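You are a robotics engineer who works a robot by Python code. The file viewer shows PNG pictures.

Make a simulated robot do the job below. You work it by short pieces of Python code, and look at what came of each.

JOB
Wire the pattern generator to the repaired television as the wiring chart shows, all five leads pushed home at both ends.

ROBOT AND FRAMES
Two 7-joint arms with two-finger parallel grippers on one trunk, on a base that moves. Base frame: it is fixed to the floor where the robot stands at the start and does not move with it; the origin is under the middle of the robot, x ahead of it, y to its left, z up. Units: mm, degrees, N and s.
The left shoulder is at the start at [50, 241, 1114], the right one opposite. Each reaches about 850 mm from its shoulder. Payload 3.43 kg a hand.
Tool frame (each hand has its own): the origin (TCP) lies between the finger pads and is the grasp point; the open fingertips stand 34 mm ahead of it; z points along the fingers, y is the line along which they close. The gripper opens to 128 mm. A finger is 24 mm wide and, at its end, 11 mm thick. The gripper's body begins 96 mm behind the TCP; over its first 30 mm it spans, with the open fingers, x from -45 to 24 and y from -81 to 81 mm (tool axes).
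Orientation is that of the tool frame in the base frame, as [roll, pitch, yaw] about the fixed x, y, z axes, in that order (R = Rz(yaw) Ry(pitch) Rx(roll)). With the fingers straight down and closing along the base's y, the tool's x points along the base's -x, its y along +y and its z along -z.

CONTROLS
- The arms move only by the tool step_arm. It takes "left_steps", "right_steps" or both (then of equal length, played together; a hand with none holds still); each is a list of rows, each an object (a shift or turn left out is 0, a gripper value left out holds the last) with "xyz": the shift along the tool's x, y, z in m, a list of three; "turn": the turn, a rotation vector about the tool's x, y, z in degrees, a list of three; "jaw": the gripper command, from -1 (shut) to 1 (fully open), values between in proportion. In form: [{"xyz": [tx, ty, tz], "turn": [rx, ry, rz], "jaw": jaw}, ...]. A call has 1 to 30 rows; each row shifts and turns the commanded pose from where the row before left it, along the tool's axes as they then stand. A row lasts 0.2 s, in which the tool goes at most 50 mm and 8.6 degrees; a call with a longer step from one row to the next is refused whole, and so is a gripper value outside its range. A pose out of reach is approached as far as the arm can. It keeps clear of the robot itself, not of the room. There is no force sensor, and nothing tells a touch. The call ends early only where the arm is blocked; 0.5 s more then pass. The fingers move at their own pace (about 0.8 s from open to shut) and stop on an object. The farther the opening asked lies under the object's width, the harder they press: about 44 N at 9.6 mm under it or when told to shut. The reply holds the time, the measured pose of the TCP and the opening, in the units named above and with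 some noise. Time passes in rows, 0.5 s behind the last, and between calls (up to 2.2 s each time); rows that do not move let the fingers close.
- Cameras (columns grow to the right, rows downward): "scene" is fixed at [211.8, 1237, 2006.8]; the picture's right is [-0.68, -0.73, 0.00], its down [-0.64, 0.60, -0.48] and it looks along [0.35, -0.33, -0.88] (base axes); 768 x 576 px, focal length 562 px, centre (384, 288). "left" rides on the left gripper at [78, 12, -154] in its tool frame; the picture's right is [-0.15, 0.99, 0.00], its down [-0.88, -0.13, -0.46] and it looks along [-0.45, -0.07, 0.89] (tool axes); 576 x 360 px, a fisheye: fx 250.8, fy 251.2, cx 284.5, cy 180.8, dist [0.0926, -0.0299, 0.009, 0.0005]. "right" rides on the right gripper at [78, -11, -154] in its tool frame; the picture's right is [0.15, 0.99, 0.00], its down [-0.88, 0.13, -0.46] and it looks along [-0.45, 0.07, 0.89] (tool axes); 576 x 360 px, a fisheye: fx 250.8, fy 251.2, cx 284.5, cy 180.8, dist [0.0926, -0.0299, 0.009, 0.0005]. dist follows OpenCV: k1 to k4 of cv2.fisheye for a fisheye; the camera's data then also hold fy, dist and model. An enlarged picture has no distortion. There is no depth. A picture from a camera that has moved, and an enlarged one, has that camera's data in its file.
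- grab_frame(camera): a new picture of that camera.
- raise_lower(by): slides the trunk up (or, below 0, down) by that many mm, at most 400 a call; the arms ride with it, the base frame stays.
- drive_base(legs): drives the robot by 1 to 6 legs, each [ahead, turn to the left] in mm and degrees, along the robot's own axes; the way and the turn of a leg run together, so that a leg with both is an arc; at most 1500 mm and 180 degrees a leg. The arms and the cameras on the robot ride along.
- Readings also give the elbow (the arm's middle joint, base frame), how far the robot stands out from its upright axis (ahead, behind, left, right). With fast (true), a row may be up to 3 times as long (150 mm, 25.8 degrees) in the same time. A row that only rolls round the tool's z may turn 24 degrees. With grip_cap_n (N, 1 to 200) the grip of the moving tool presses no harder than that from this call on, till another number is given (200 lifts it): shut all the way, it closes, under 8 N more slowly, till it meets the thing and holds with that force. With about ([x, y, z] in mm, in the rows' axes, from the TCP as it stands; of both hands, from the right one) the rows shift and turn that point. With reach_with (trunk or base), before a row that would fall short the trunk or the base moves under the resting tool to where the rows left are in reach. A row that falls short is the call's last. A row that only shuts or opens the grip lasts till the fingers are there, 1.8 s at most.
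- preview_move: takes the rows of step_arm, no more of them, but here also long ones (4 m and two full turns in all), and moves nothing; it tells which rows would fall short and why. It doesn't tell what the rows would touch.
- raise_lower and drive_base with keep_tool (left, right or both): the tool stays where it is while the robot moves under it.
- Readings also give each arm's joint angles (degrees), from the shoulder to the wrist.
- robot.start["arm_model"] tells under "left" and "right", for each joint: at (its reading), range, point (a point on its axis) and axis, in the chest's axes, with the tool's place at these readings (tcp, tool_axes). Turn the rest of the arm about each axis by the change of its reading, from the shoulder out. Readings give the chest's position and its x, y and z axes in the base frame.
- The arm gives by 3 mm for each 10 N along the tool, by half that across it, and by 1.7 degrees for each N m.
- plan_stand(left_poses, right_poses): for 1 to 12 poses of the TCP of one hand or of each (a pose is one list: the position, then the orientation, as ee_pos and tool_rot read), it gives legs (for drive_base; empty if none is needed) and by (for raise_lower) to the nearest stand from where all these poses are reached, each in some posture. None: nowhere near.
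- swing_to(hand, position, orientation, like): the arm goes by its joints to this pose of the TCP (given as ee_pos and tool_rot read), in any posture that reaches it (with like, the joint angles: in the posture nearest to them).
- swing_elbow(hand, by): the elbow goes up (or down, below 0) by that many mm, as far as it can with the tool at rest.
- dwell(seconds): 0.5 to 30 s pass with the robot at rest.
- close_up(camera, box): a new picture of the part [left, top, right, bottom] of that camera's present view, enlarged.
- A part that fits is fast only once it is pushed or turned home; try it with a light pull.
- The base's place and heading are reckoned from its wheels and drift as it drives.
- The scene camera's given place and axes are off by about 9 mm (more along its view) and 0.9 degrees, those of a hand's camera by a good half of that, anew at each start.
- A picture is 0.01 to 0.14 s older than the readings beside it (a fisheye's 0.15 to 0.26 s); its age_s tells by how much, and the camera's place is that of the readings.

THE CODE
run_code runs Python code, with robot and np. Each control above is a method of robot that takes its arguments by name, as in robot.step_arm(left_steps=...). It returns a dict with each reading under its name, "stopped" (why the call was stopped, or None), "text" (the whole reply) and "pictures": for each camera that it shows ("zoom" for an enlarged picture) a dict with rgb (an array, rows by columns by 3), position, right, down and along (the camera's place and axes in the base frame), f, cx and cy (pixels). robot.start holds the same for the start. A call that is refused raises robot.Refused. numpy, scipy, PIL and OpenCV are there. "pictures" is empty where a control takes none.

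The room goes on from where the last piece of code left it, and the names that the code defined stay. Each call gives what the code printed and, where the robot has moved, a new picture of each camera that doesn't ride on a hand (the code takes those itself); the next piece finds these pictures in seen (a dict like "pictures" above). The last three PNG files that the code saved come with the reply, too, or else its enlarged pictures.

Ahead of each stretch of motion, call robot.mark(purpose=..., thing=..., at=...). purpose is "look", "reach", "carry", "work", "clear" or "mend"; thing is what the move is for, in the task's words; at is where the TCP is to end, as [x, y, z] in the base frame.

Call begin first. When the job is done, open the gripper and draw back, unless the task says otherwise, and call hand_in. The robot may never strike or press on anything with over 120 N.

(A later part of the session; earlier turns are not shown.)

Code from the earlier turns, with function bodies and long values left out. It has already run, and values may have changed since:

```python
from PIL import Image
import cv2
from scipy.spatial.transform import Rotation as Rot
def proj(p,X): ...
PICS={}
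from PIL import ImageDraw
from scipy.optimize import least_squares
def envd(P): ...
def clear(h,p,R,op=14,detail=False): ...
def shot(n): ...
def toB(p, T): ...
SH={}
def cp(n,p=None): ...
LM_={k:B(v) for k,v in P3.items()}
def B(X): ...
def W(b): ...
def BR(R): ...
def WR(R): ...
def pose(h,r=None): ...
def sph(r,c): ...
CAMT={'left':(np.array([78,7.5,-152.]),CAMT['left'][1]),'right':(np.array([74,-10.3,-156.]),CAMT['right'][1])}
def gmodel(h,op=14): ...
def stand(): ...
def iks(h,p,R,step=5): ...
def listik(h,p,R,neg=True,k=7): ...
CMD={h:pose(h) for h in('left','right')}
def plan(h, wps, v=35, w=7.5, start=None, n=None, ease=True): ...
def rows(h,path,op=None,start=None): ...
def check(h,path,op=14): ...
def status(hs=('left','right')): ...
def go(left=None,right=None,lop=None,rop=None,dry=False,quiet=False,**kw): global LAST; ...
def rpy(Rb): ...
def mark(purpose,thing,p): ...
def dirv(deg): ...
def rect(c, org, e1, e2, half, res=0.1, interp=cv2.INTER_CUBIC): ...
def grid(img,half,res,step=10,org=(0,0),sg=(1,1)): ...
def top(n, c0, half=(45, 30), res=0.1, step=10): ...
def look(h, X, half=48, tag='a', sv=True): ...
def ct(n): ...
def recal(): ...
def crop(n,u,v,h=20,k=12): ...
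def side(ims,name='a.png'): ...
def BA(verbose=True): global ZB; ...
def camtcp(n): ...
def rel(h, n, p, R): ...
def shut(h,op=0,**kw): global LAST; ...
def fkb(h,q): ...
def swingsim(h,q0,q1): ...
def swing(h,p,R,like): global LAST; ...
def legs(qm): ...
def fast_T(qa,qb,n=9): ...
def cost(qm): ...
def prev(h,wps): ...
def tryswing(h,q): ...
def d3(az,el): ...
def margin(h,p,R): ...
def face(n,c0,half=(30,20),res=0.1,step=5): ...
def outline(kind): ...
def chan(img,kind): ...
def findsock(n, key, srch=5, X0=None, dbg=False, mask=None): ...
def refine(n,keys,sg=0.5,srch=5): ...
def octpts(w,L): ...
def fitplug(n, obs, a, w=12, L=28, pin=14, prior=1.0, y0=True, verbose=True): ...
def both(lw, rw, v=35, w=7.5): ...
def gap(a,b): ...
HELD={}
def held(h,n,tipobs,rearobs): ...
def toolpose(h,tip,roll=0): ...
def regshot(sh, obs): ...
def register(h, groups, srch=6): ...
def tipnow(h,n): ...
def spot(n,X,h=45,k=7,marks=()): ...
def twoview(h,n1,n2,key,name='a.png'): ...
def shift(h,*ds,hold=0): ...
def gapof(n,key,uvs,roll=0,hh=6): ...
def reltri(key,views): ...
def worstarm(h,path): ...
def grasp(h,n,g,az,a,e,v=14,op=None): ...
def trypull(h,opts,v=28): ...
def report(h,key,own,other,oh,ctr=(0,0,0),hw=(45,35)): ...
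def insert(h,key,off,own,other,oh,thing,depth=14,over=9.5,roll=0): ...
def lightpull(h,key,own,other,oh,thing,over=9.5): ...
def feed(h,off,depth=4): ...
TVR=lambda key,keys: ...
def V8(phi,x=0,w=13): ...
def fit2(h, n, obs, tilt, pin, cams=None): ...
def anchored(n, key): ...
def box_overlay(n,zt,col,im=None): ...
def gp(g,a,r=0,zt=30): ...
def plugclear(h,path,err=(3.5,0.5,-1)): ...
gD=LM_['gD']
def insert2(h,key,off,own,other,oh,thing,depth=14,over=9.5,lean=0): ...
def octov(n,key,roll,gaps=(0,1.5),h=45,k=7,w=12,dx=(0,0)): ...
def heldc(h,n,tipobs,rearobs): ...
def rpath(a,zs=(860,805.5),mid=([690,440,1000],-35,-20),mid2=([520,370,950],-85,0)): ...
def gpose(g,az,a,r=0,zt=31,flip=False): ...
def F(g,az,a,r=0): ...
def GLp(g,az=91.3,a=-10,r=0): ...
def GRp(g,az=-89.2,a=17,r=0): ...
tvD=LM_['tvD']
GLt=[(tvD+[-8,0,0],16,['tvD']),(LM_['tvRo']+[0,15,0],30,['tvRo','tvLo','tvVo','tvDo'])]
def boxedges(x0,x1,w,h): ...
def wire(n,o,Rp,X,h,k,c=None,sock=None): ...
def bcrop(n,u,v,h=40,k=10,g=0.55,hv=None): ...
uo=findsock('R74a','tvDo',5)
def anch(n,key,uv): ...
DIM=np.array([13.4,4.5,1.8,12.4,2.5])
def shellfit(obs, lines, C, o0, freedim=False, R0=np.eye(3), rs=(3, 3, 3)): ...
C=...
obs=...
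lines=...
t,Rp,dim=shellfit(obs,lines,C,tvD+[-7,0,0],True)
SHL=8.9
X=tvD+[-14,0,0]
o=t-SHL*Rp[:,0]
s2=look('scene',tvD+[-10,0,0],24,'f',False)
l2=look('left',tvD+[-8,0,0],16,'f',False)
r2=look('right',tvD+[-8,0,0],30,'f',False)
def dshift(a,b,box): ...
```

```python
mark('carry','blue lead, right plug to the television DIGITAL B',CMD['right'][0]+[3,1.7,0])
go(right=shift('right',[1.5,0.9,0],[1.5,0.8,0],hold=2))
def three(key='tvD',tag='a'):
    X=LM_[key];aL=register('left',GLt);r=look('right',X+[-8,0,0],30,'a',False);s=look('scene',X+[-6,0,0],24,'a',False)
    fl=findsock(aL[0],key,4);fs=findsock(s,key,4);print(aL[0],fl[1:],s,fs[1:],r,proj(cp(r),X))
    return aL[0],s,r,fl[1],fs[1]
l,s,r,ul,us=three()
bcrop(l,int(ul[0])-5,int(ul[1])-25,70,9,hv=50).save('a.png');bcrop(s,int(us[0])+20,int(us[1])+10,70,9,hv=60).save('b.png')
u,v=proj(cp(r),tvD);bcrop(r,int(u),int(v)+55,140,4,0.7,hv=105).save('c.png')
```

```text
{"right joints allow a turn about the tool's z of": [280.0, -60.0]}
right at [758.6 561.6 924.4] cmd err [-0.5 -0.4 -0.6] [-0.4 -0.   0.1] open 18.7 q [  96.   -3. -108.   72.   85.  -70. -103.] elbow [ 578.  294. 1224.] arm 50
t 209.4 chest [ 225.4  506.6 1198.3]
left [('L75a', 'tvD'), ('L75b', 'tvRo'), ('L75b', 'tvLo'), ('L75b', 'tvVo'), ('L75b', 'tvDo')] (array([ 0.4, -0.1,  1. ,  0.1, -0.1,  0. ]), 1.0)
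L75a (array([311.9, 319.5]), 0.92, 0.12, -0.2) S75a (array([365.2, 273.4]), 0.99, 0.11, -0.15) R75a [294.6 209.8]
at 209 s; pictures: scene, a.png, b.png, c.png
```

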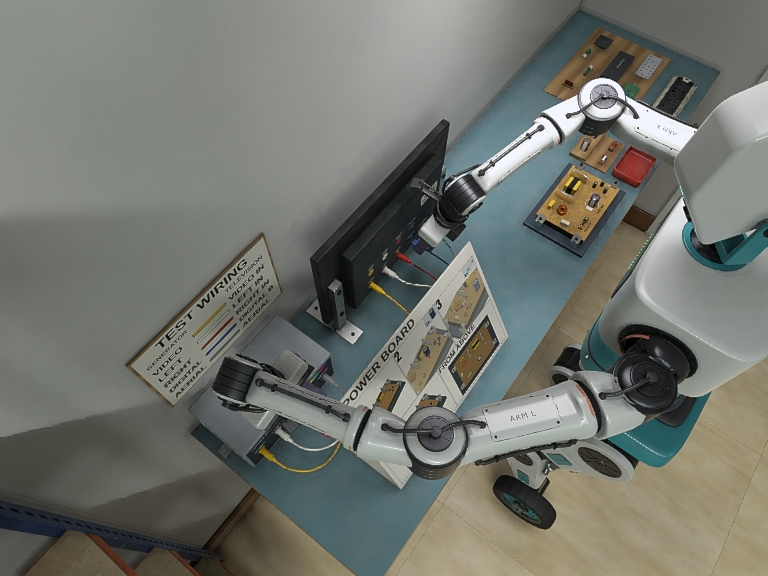

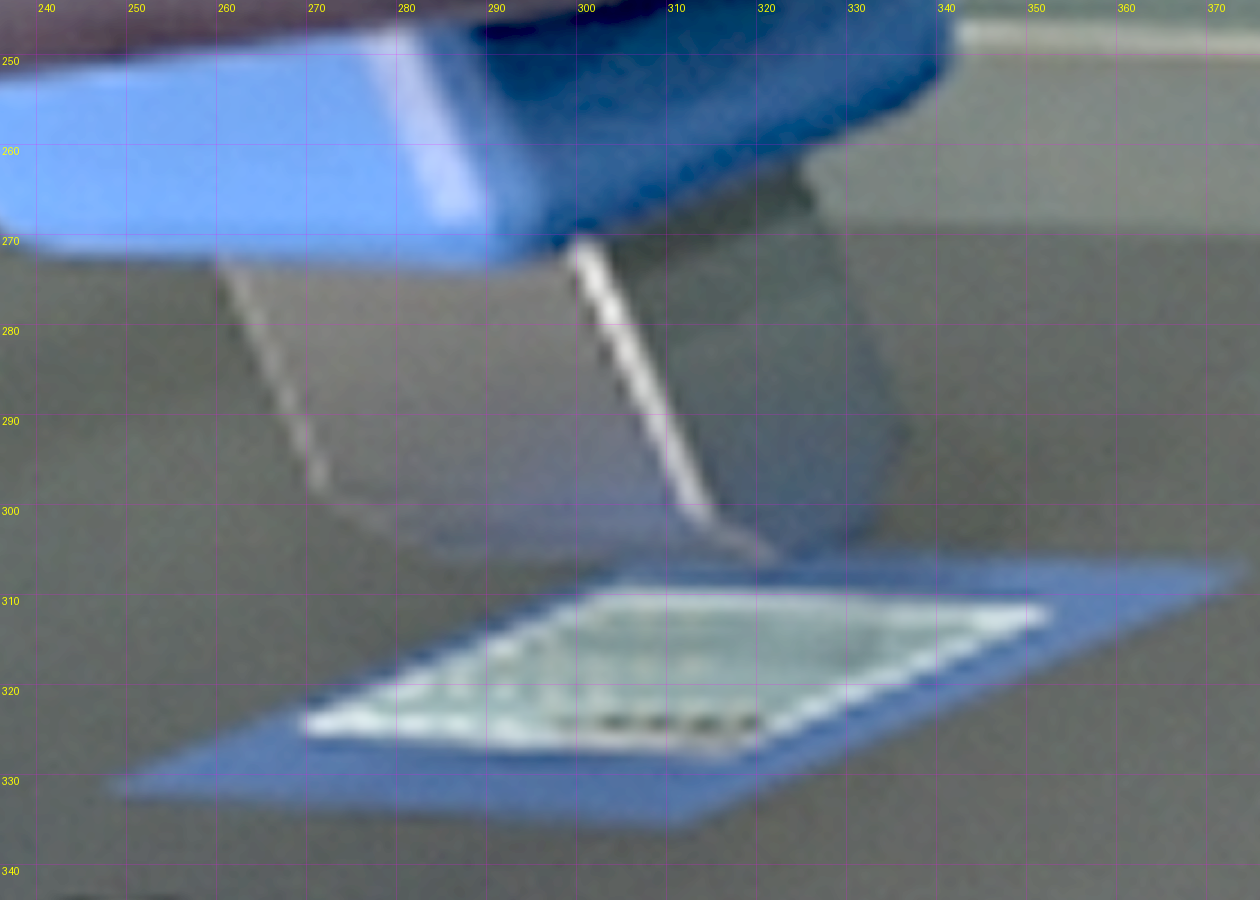

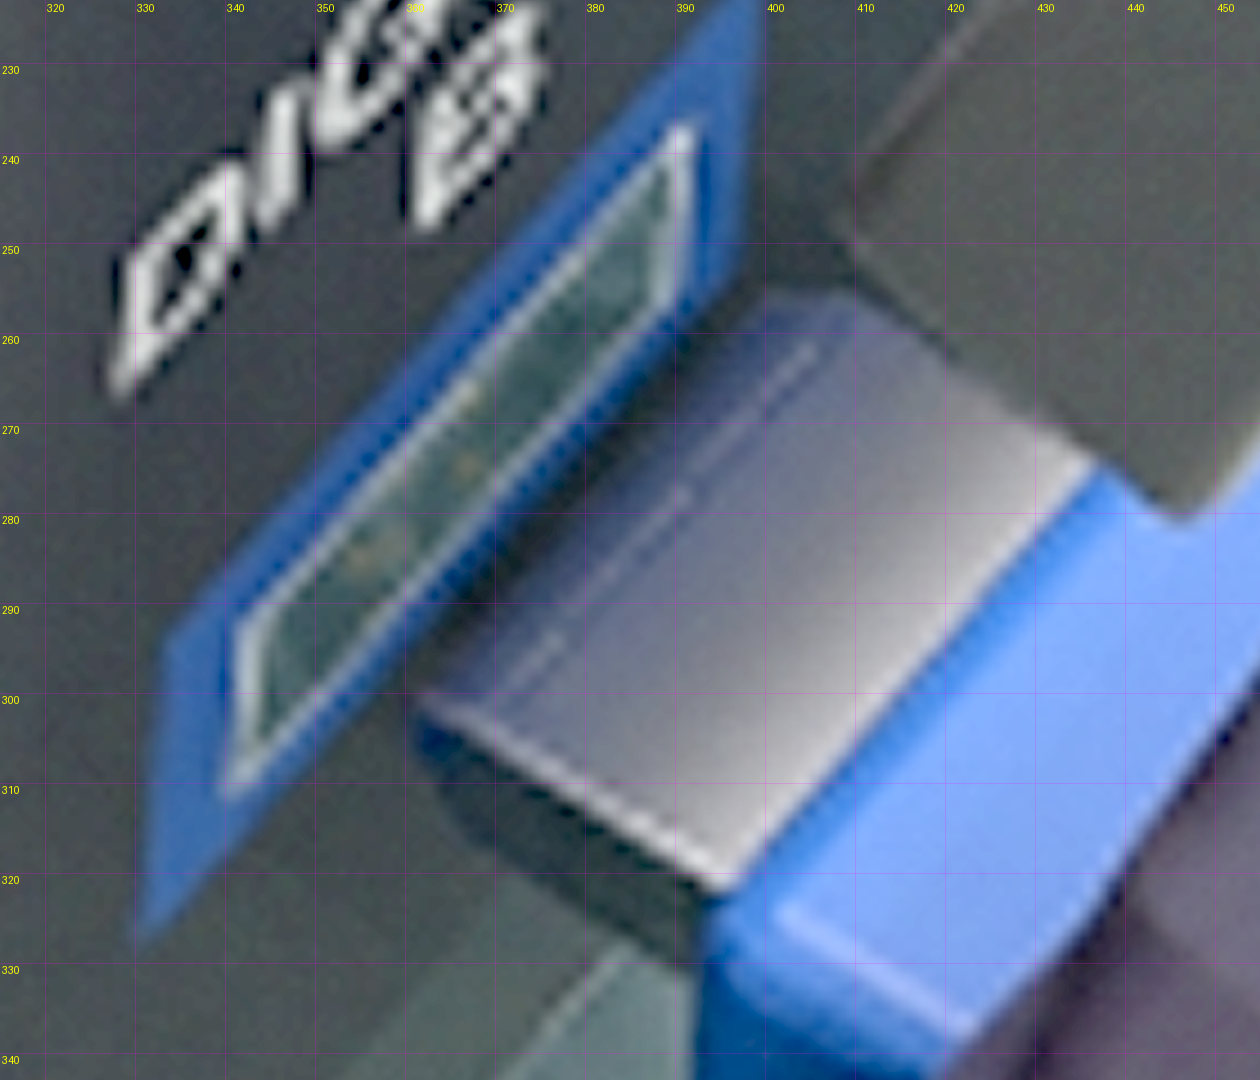

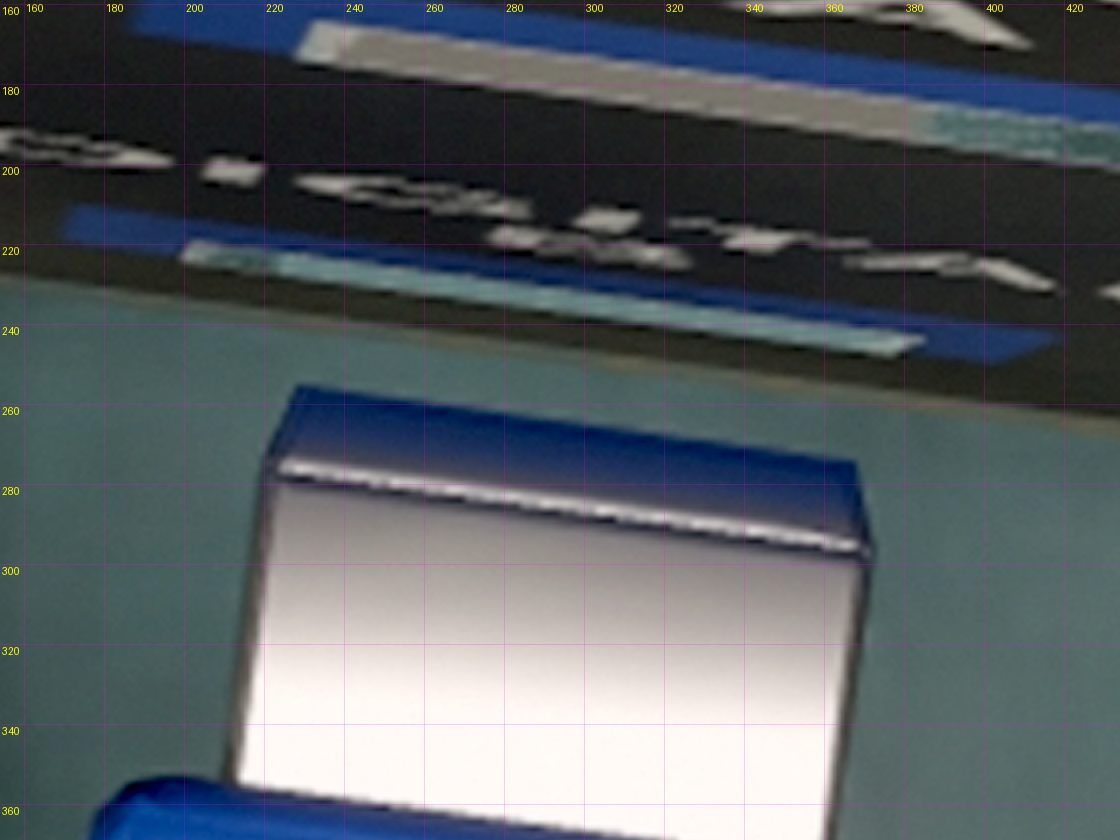

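```python
DIM=np.array([13.9,4.5,1.88,12.76,2.1])
C={'L75a':anch('L75a','tvD',(311.7,319.6)),'S75a':anch('S75a','tvD',(365.2,273.4)),'R75a':anch('R75a','tvD',(291.1,230.6))}
obs=[('L75a','c',-1,1,272,299.5),('L75a','c',1,1,313.8,301.3),('L75a','c',1,-1,337,291),('L75a','t',1,1,322.5,306.5),('L75a','t',1,-1,332.5,301.5),('L75a','t',-1,1,284,304.5),
('S75a','c',1,1,367.8,304),('S75a','c',-1,1,409.5,256.3),('S75a','c',1,-1,367.3,317),('S75a','t',1,1,360.8,300.5),('S75a','t',-1,1,400,255.7),
('R75a','c',1,1,220,275),('R75a','c',-1,1,372.5,296.5),('R75a','t',1,1,228,255.3),('R75a','t',-1,1,367.8,274.6)]
lines=[('L75a',1,1,300.7,270.5),('L75a',-1,1,260,273),('L75a',1,-1,324.5,261.5),('S75a',1,1,395,321.5)]
for use in('LSR','LR','SR','LS'):
    t,Rp,dim=shellfit([o for o in obs if o[0][0] in use],[o for o in lines if o[0][0] in use],C,tvD+[-3,0,0])
    with np.printoptions(precision=2): print(use,'tip-socket',t-tvD)
```

```text
L75a anchor shift [0.3 0.2]
S75a anchor shift [1.4 1. ]
R75a anchor shift [-3.5 20.8]
rot [-1.14  0.9  -0.49] dim [13.9   4.5   1.88 12.76  2.1 ] sd [0.05 0.05 0.09 0.54 0.85 0.37] 
res [ 0.3  0.2  0.5  0.3  0.7  0.2  0.   0.5  0.9  0.6  0.   0.8 -0.  -0.4  0.4 -1.1 -0.2 -0.8  0.7 -0.4  0.1  0.  -0.1  0.4 -0.7 -0.2  0.5  0.8 -0.6
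  0.7  0.3 -0.2 -0.   0.8]
LSR tip-socket [-3.02 -1.04 -1.08]
rot [-1.08  0.71 -0.47] dim [13.9   4.5   1.88 12.76  2.1 ] sd [0.05 0.06 0.09 0.57 0.91 0.4 ] 
res [ 0.2  0.3  0.3  0.3  0.5  0.3 -0.2  0.6  0.7  0.8 -0.1  0.8  0.2  0.4 -0.4 -0.3  0.7  0.8 -0.3  0.6  0.4 -0.1  0.1]
LR tip-socket [-3.01 -1.06 -1.05]
rot [-1.12  0.22 -0.52] dim [13.9   4.5   1.88 12.76  2.1 ] sd [0.07 0.07 0.22 1.3  1.74 0.37] 
res [-0.2  0.1  0.2 -0.5 -0.6 -0.4  0.4 -0.  -0.1  0.5  0.2  0.  -0.6 -0.5  0.8  0.3 -0.4  0.3 -0. ]
SR tip-socket [-2.95 -1.07 -1.34]
rot [-1.04  0.62 -0.39] dim [13.9   4.5   1.88 12.76  2.1 ] sd [0.08 0.14 0.12 0.53 0.93 0.59] 
res [ 0.1 -0.   0.1 -0.1  0.4 -0.1 -0.4  0.2  0.5  0.4 -0.2  0.5  0.   0.3  0.3 -0.4 -0.2 -0.2  0.7  0.2  0.   0.7  0.4 -0.2  0.   0.2]
LS tip-socket [-3.15 -0.83 -0.95]
at 209 s; pictures: none, as the robot has not moved
```

```python
def realign(h,tip_tool,rot,d):
    # turn the hand about the plug's tip by rot (bench axes, degrees) and shift it by d
    p,R=CMD[h];Q=Rot.from_rotvec(np.radians(rot)).as_matrix();t=p+R@tip_tool
    return (t+np.array(d,float)-Q@R@tip_tool,Q@R)
p1,R1=realign('right',HELD['right'][0],[1.0,-0.5,0.45],[1.2,1.25,1.1])
path=[(p1,R1),(p1,R1)]+[(p1+[s,0,0],R1) for s in(1.5,3,4.4,5.8,5.8,5.8)]
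mark('work','blue lead, plug into the television DIGITAL B',p1+[10.7,0,0])
go(right=path)
l,s,r,ul,us=three()
side([bcrop(l,int(ul[0])-10,int(ul[1])-20,80,4,hv=70),bcrop(s,int(us[0])+15,int(us[1])+10,80,4,hv=70),bcrop(r,*(proj(cp(r),tvD).astype(int)+[0,50]),140,2,0.7,hv=140)],'a.png')
```

```text
{"right joints allow a turn about the tool's z of": [280.0, -60.0]}
right at [764.3 561.1 925.9] cmd err [-1.5 -1.4  0.1] [-0.4  0.2  0. ] open 18.7 q [  96.   -2. -108.   72.   85.  -69. -104.] elbow [ 578.  292. 1226.] arm 54
t 211.1 chest [ 225.   506.4 1198.3]
left [('L76a', 'tvD'), ('L76b', 'tvRo'), ('L76b', 'tvLo'), ('L76b', 'tvVo'), ('L76b', 'tvDo')] (array([ 0.3, -0.2,  0.7,  0. , -0. ,  0. ]), 1.2)
L76a (array([315.1, 319.7]), 0.72, 0.13, -0.15) S76a (array([365.1, 273.8]), 0.67, 0.14, -0.12) R76a [301.4 205.5]
at 211 s; pictures: scene, a.png
```

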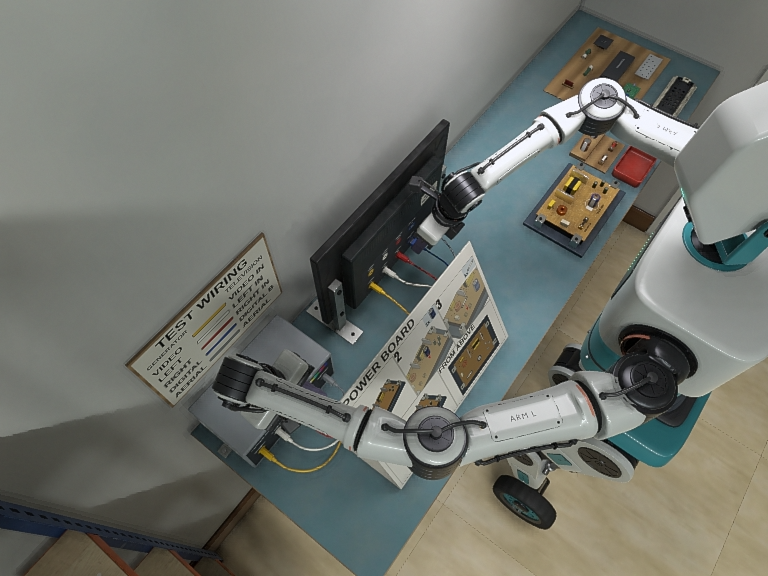

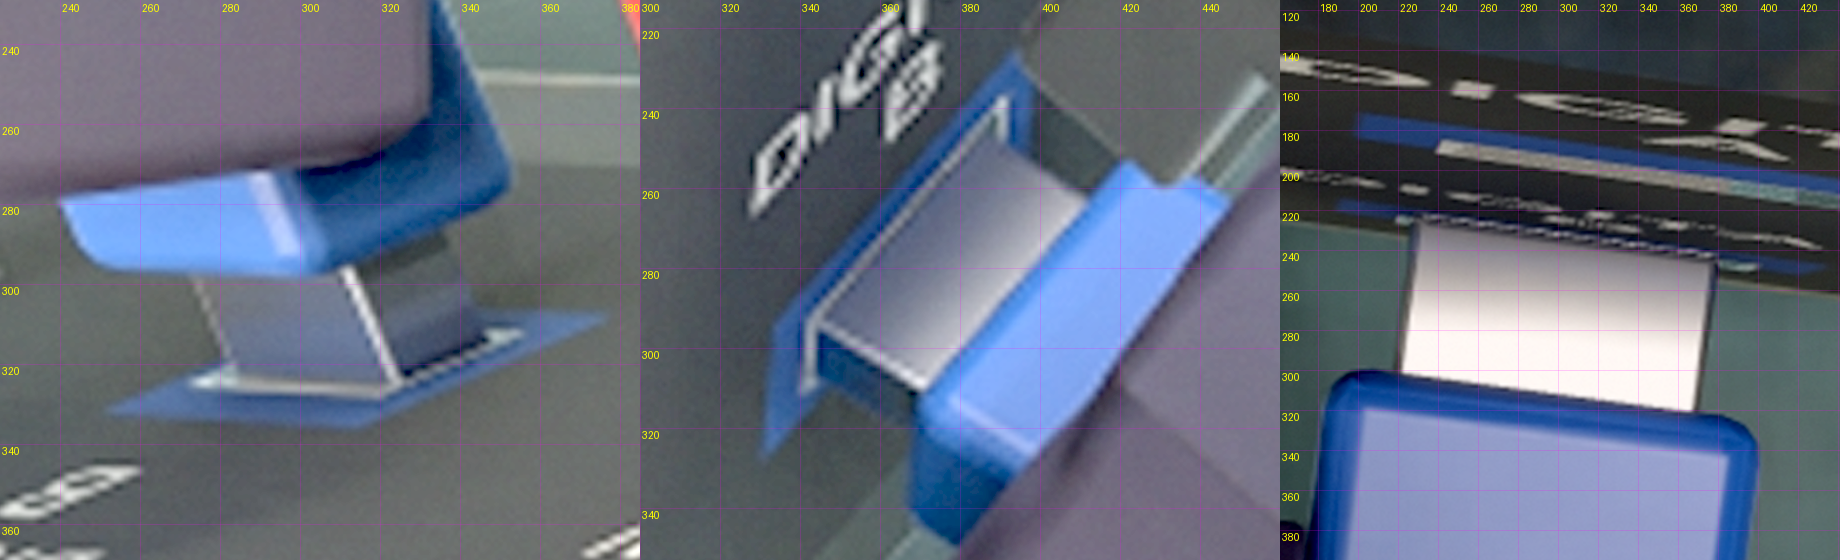

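```python
def tshift(a,b,box,m=45):
    A_=cv2.cvtColor(PICS[a]['rgb'],cv2.COLOR_RGB2GRAY).astype(np.float32);B_=PICS[b]['rgb'];A_=PICS[a]['rgb']
    x0,y0,x1,y1=box;up=lambda I:cv2.resize(I,None,fx=3,fy=3,interpolation=cv2.INTER_CUBIC)
    r=cv2.matchTemplate(up(B_[y0-m:y1+m,x0-m:x1+m]),up(A_[y0:y1,x0:x1]),cv2.TM_CCOEFF_NORMED);_,q,_,loc=cv2.minMaxLoc(r);return np.array(loc)/3-m,round(q,2)
s0=s;R_home=CMD['right'][1];p_fed=CMD['right'][0].copy()
go(right=shift('right',[2,0,0],[2,0,0],[2,0,0],hold=1))
s=look('scene',tvD+[-6,0,0],24,'a',False);d,q=tshift(s0,s,(372,305,420,345));adv=-d[0]/4.2;print('advance',adv,d,q)
if adv>2.5:
    D=8.5;p,R=CMD['right'];g=p+32.7*R[:,2];path=[]
    for i in(1,2,3):
        S=Rot.from_rotvec([0,-np.radians(1.5*i/3),0]).as_matrix()@R;path.append((g+[D*i/3,0,0]-32.7*S[:,2],S))
    assert S[0,2]>R[0,2]
    go(right=path+[path[-1]]*2)
aL=register('left',GLt);l=aL[0];r=look('right',tvD+[-8,0,0],30,'a',False);s=look('scene',tvD+[-6,0,0],24,'a',False);print(l,r,s,tshift(s0,s,(372,305,420,345)))
ul=proj(cp(l),tvD)
side([bcrop(l,int(ul[0])-10,int(ul[1])-20,80,4,hv=70),bcrop(s,380,283,80,4,hv=70),bcrop(r,*(proj(cp(r),tvD).astype(int)+[0,50]),140,2,0.7,hv=140)],'a.png')
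```

```text
{"right joints allow a turn about the tool's z of": [280.0, -60.0]}
right at [766.3 562.  926.5] cmd err [-5.5 -0.4  0.7] [-0.6  0.8 -0.1] open 18.7 q [  96.   -3. -107.   70.   85.  -70. -106.] elbow [ 578.  293. 1225.] arm 57
t 212.2 chest [ 224.1  506.  1198. ]
advance 2.857142857142857 [-12.   -9.3] 0.98
{"right joints allow a turn about the tool's z of": [280.0, -60.0]}
right at [770.4 561.4 925.9] cmd err [-9.  -1.   0.4] [-0.8  1.2 -0.4] open 18.7 q [  96.   -3. -108.   70.   84.  -69. -105.] elbow [ 580.  296. 1225.] arm 55
t 213.3 chest [ 223.6  505.9 1198. ]
left [('L78a', 'tvD'), ('L78b', 'tvRo'), ('L78b', 'tvLo'), ('L78b', 'tvVo'), ('L78b', 'tvDo')] (array([ 0.5,  0.5,  0.4,  0. , -0. ,  0. ]), 0.7)
L78a R78a S78a (array([-29. , -19.3]), 0.97)
at 213 s; pictures: scene, a.png
```

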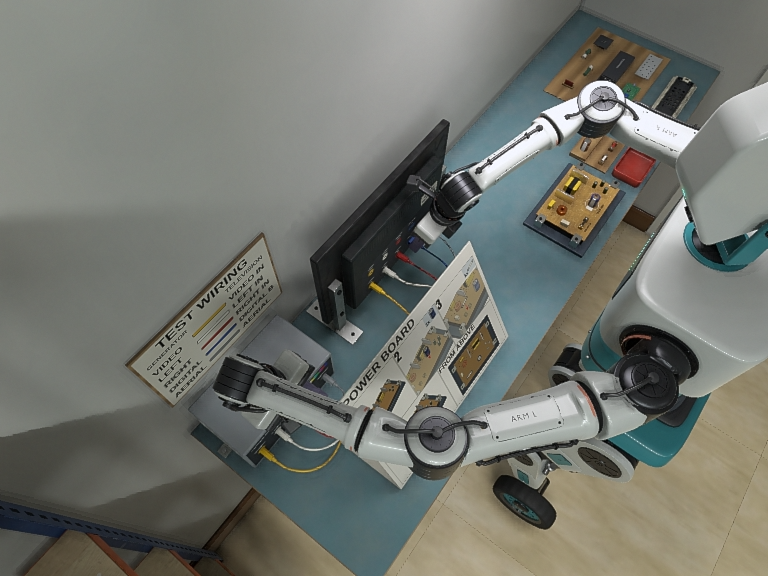

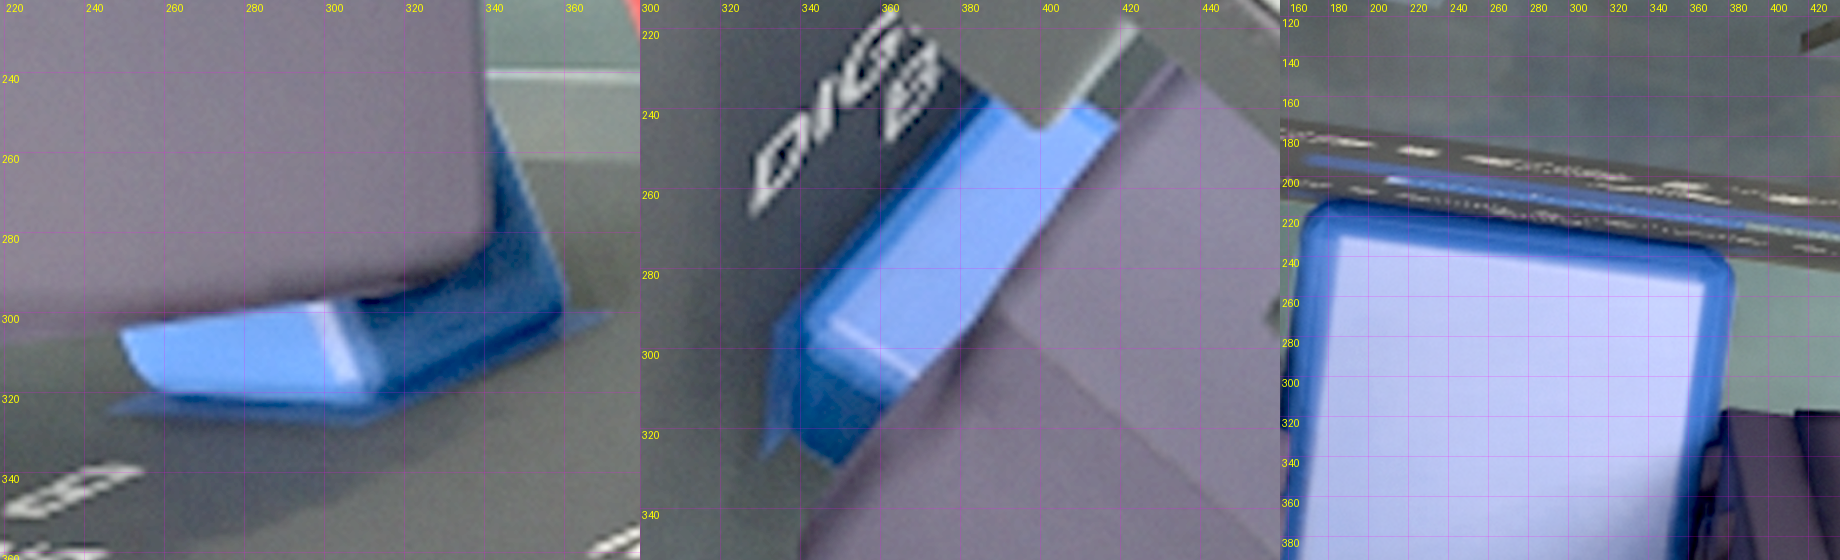

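```python
s1=s;tp=(p_fed+[3.2,0,0],R_home)
mark('work','blue lead, television plug, light pull',tp[0])
go(right=plan('right',[tp],n=3)+[tp])
l=look('left',tvD+[-8,0,0],16,'a',False);r=look('right',tvD+[-8,0,0],30,'a',False);s=look('scene',tvD+[-6,0,0],24,'a',False);print(l,r,s,tshift(s1,s,(336,270,372,325),10))
ul=proj(cp(l),tvD)
side([bcrop(l,int(ul[0])-10,int(ul[1])-20,80,4,hv=70),bcrop(s,380,283,80,4,hv=70),bcrop(r,*(proj(cp(r),tvD).astype(int)+[0,50]),140,2,0.7,hv=140)],'a.png')
```

```text
{"right joints allow a turn about the tool's z of": [280.0, -60.0]}
right at [770.4 561.2 926. ] cmd err [ 1.4 -1.2  0.2] [-0.4 -0.3 -0.3] open 18.7 q [  96.   -3. -108.   70.   84.  -70. -105.] elbow [ 578.  297. 1224.] arm 56
t 214.2 chest [ 226.8  506.2 1197.6]
L79a R79a S79a (array([0., 0.]), 1.0)
at 214 s; pictures: scene, a.png
```

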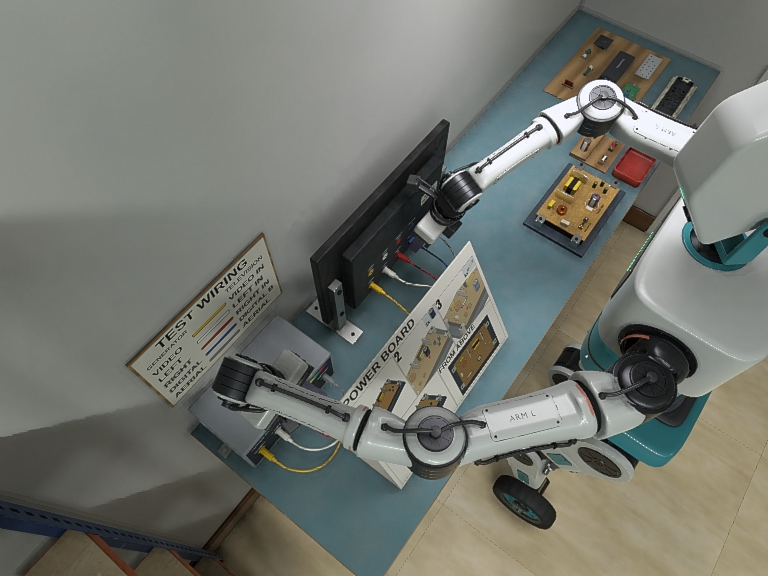

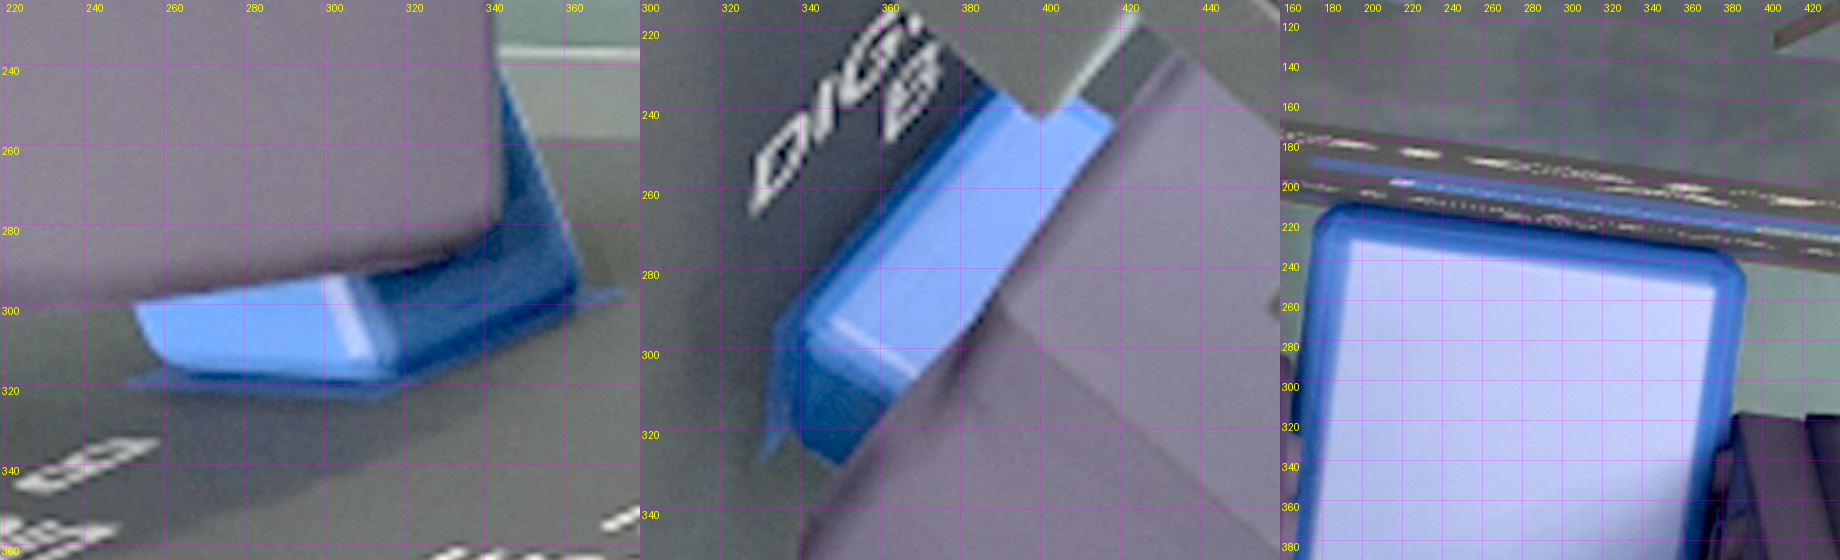

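```python
def camcard(p,R):
    poly=np.array([(66,167),(85,154),(99,175),(81,189),(66,167)],float);Q=np.vstack([np.linspace(a,b,12) for a,b in zip(poly[:-1],poly[1:])]+[np.linspace((40,193),(80,195),12)])
    P=np.array([[x,y,-(h-dz)] for x,h in Q for y in(-4,11,26) for dz in(0,6)]);return round(float(envd(P@R.T+p)['card'].min()),1)
p,R=CMD['right'];g=p+32.7*R[:,2]
VR=GRp([705,500,965],0,36,-45)
Rw=[GRp(g+[-2,0,32],0,17,0),GRp([760,530,950],0,22,-22),VR]
pr=plan('right',Rw,v=24,w=7);print(len(pr),[clear('right',*x,29)[0] for x in pr]);print(worstarm('right',pr))
c=VR[0]+VR[1]@CAMT['right'][0];ax=VR[1]@CAMT['right'][1];d=ax.T@(gD-c);print('cam',c,'angles',np.degrees(np.arctan2(d[:2],d[2])),'dist',np.linalg.norm(d),'LOS',min(v.min() for k,v in envd(np.linspace(c,gD+[-5,0,0],80)).items() if k!='gen'))
EL=np.array([2.3,0,-1.8])
SL=gpose(gD+[-34.3-8,0,0]-EL,0,-10,0,31.2)
Lw=[gpose([714,980,925],0,-11,4,31.2),gpose([715,977,885],0,-10.5,0,31.2),SL]
pl=plan('left',Lw,v=14,w=5);print(len(pl))
for p_,R_ in pl: print(np.round(p_),'tip',np.round(p_+EL+R_@HELD['left'][0]-gD,1),'cam-card',camcard(p_+EL,R_),[c_ for c_ in clear('left',p_+EL,R_,19) if c_[1]!='cam'][:2])
print(worstarm('left',pl));listik('left',*SL,k=10)
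go(left=pl,right=pr,dry=True)
```

```text
10 [(10.5, 'finger', 'tvbox'), (12.8, 'finger', 'tvbox'), (16.6, 'finger', 'tvbox'), (21.7, 'finger', 'tvbox'), (28.6, 'finger', 'tvbox'), (39.0, 'finger', 'tvbox'), (52.5, 'finger', 'tvbox'), (66.3, 'finger', 'tvbox'), (77.5, 'finger', 'tvbox'), (85.1, 'finger', 'tvbox')]
[(47, 66), (75, 93), (54, 131), (23, 171), (40, 207)]
cam [ 654.   368.6 1111. ] angles [-25.3  -4.3] dist 669.0030432226521 LOS 51.17225334958284
10
[ 715. 1003.  973.] tip [-14.8  16.3  87.7] cam-card 73.5 [(40.1, 'finger', 'gen'), (58.4, 'body', 'card')]
[716. 997. 968.] tip [-13.6  12.7  82.4] cam-card 65.0 [(37.7, 'finger', 'gen'), (59.3, 'body', 'card')]
[718. 990. 962.] tip [-12.    8.2  75.9] cam-card 58.2 [(35.2, 'finger', 'gen'), (61.5, 'body', 'card')]
[719. 984. 954.] tip [-10.7   4.6  67.6] cam-card 51.7 [(32.7, 'finger', 'gen'), (63.6, 'body', 'card')]
[720. 981. 943.] tip [-10.    2.1  56.3] cam-card 41.5 [(30.0, 'finger', 'gen'), (62.3, 'neck', 'card')]
[720. 979. 930.] tip [-9.6  0.9 43.1] cam-card 29.8 [(27.2, 'finger', 'gen'), (58.4, 'neck', 'card')]
[721. 978. 916.] tip [-9.2  0.4 29.6] cam-card 19.1 [(24.6, 'finger', 'gen'), (57.3, 'neck', 'card')]
[721. 977. 903.] tip [-8.8 -0.  16.9] cam-card 12.3 [(21.9, 'finger', 'gen'), (54.7, 'finger', 'gus2')]
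[721. 977. 893.] tip [-8.4 -0.   6.8] cam-card 7.9 [(19.9, 'finger', 'gen'), (52.7, 'finger', 'gus2')]
[722. 977. 886.] tip [-8.1  0.   0. ] cam-card 5.0 [(18.6, 'finger', 'gen'), (51.4, 'finger', 'gus2')]
[(52, 110), (51, 97), (14, 85), (-12, 79), (-25, 71)]
    [-64. 146.   4.  64. 154. -61. -12.] elb [ 525.  914. 1292.] arm 61
    [ 107.    8.  140.   64. -144.  -64.  -44.] elb [ 579.  794. 1272.] arm 66
    [ 101.    2.  127.   64. -128.  -69.  -50.] elb [ 587.  768. 1246.] arm 62
    [  97.   -1.  119.   64. -119.  -74.  -53.] elb [ 591.  755. 1225.] arm 58
    [  92.   -3.  110.   64. -110.  -79.  -56.] elb [ 592.  744. 1203.] arm 51
    [  87.   -4.  101.   64. -101.  -84.  -57.] elb [ 591.  737. 1178.] arm 41
    [ 82.  -5.  92.  64. -93. -89. -58.] elb [ 589.  734. 1154.] arm 28
    [ 77.  -5.  83.  64. -84. -94. -58.] elb [ 584.  735. 1129.] arm 13
    [  72.   -4.   75.   64.  -76. -100.  -57.] elb [ 578.  740. 1105.] arm -2
    [  67.   -2.   66.   64.  -67. -105.  -55.] elb [ 570.  749. 1083.] arm -15
    [  62.    1.   57.   64.  -58. -109.  -52.] elb [ 561.  761. 1063.] arm -25
left 10 rows; clearance ((-0.3, 'cam', 'card', 9), np.float64(50.8))
right 10 rows; clearance ((10.6, 'finger', 'tvbox', 0), np.float64(101.4))
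every row is in reach
at 214 s; pictures: scene
```

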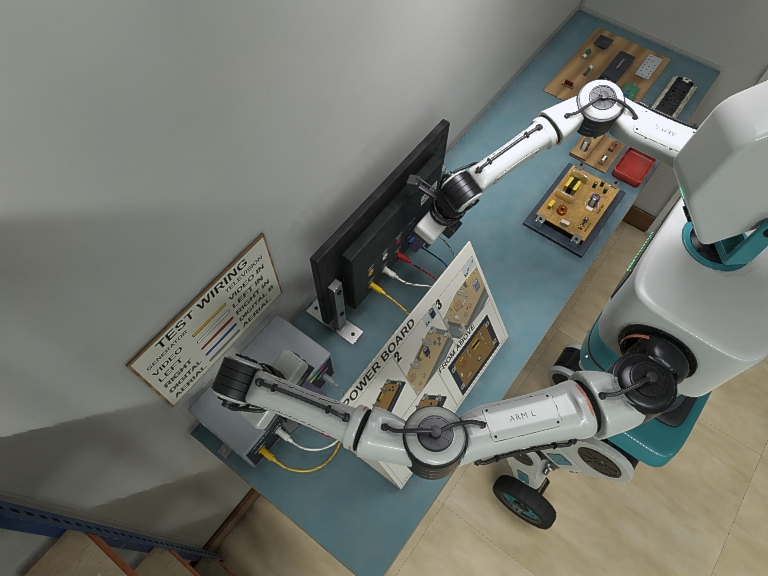

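```python
VR=GRp([697,505,960],0,36,-43)
Rw=[GRp(g+[-2,0,32],0,17,0),GRp([758,530,950],0,22,-22),VR]
pr=plan('right',Rw,v=24,w=7);print(check('right',pr,29))
SL1=gpose(gD+[-34.3-8,0,20]-EL,0,-10,0,31.2)
Lw=[gpose([714,980,925],0,-11,4,31.2),SL1]
pl=plan('left',Lw,n=len(pr));print([camcard(p_+EL,R_) for p_,R_ in pl],[np.round((p_+EL+R_@HELD['left'][0]-gD)[0],1) for p_,R_ in pl])
mark('clear','blue lead, television plug',VR[0]);shut('right',28)
mark('carry','blue lead, left plug to the generator DIGITAL socket',SL1[0])
go(left=pl+[pl[-1]]*3,right=pr+[pr[-1]]*3)
GRg=[(gD+[-8,0,8],16,['gD']),(tvD+[0,60,30],60,['tvRo','tvLo','tvVo','tvDo'])]
GLg=[(gD+[-14,0,8],44,['gD'])]
aR=register('right',GRg[:1]);aL=register('left',GLg);print(aL,aR)
side([Image.fromarray(PICS[k]['rgb']) for k in(aL[0],aR[0])],'a.png')
side([Image.fromarray(PICS[k[:-1]]['rgb']) for k in(aL[0],aR[0])],'b.png')
```

```text
((10.5, 'finger', 'tvbox', 0), np.float64(101.0))
[75.5, 69.5, 63.3, 58.7, 54.7, 48.9, 37.3, 25.0, 16.6, 13.1] [np.float64(-15.1), np.float64(-14.3), np.float64(-13.3), np.float64(-12.2), np.float64(-11.2), np.float64(-10.3), np.float64(-9.5), np.float64(-8.9), np.float64(-8.4), np.float64(-8.1)]
right at [769.1 561.4 925.4] cmd err [ 0.1 -1.  -0.4] [ 0.1 -0.1 -0.1] open 27.7 q [  96.   -2. -107.   71.   84.  -69. -105.] elbow [ 585.  291. 1221.] arm 55
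t 215.1 chest [ 226.4  506.2 1197.7]
{"left joints allow a turn about the tool's z of": [170.0, -160.0], "right joints allow a turn about the tool's z of": [300.0, -180.0]}
left at [724.5 976.4 905. ] cmd err [ 3.  -0.7 -1.5] [0.2 0.2 0. ] open 18.8 q [  89.   57. -102.   63.   96.  -89.    6.] elbow [ 472.  993. 1194.] arm 46
right at [677.8 487.3 979.7] cmd err [-0.   0.3  0.4] [-0.   0.1 -0.2] open 27.7 q [  84.   43. -101.  130.   28.  -48.  -55.] elbow [ 505.   62. 1167.] arm 200
t 217.7 chest [ 225.4  504.7 1199.9]
right [] none
left [] none
['L80a'] ['R80a']
at 218 s; pictures: scene, a.png, b.png
```

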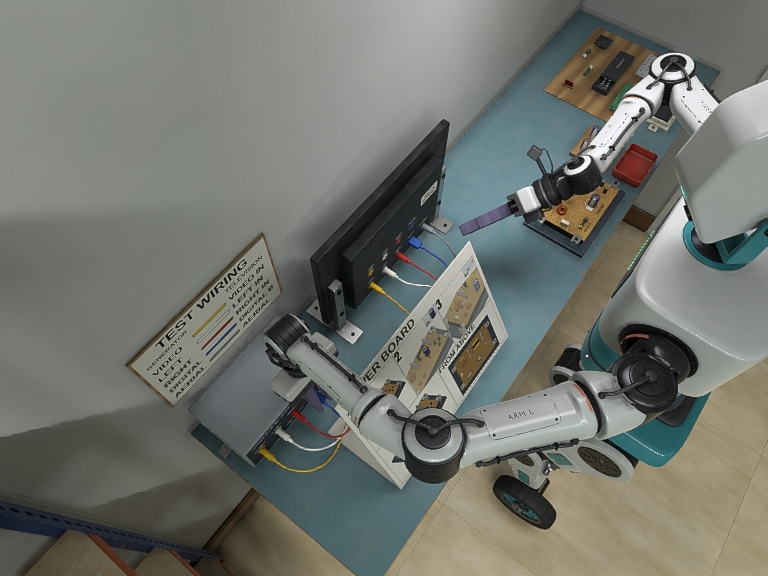

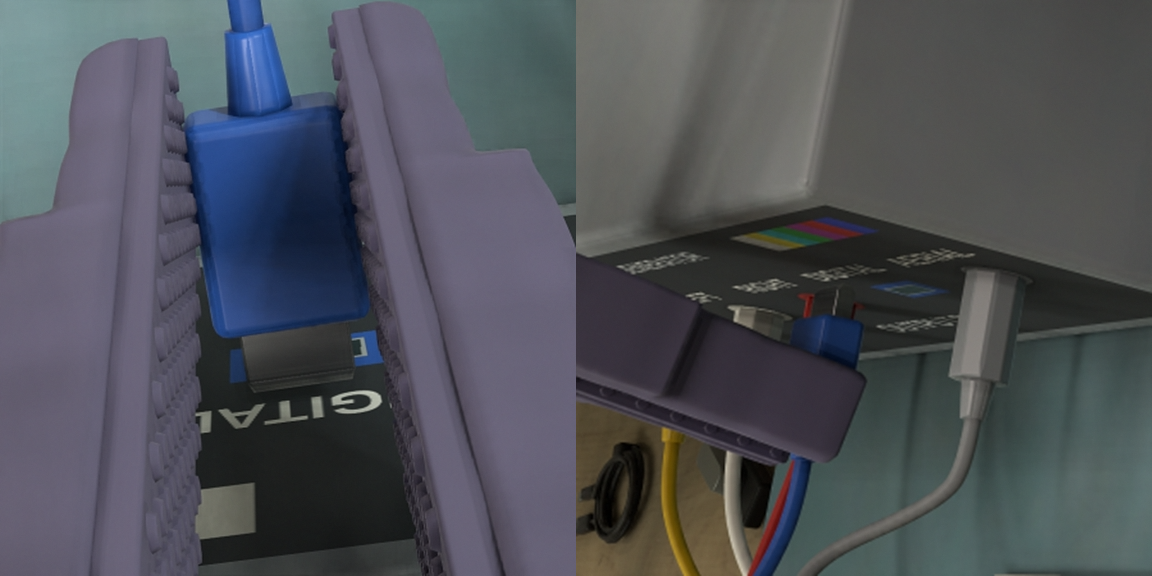

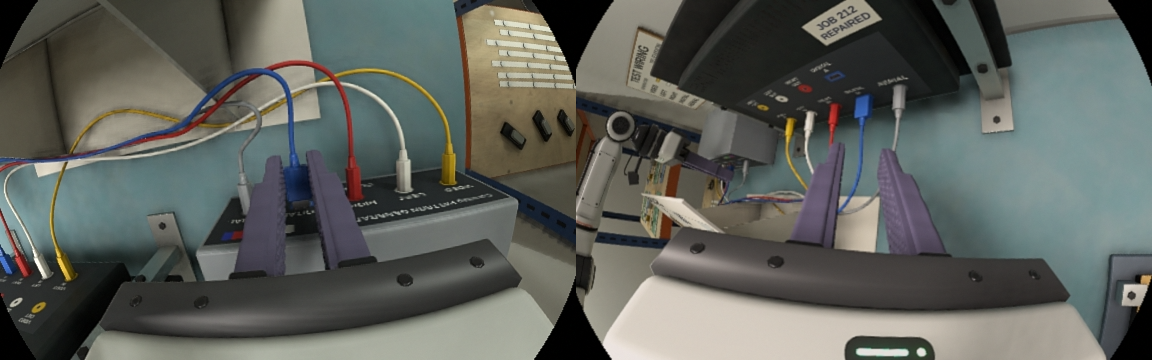

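```python
n=look('right',[660,990,1075],22,'b',False);im=Image.fromarray(PICS[n]['rgb']);d=ImageDraw.Draw(im)
for x,y in proj(cp(n),np.linspace([653.5,587.5,1061.5],[653.5,1009,1061.5],40)): d.ellipse([x-1,y-1,x+1,y+1],fill=(0,255,0))
p,R=camtcp('L80a')
for x,y in proj(cp(n),np.array([[x,y,-h] for x,h in[(66,167),(85,154),(99,175),(81,189)] for y in(0,22)])@R.T+p): d.ellipse([x-2,y-2,x+2,y+2],fill=(255,0,0))
im.resize((864,864)).save('a.png')
bcrop('R80a',300,300,80,8,0.6,hv=45).save('b.png');bcrop('L80a',305,360,95,6,0.7,hv=55).save('c.png')
print(proj(cp('R80a'),gD),proj(cp('L80a'),gD),tipnow('left','L80a')-gD)
```

```text
[333.3 273.7] [298.5 359.1] [-5.4  0.2 18.6]
at 218 s; pictures: a.png, b.png, c.png
```

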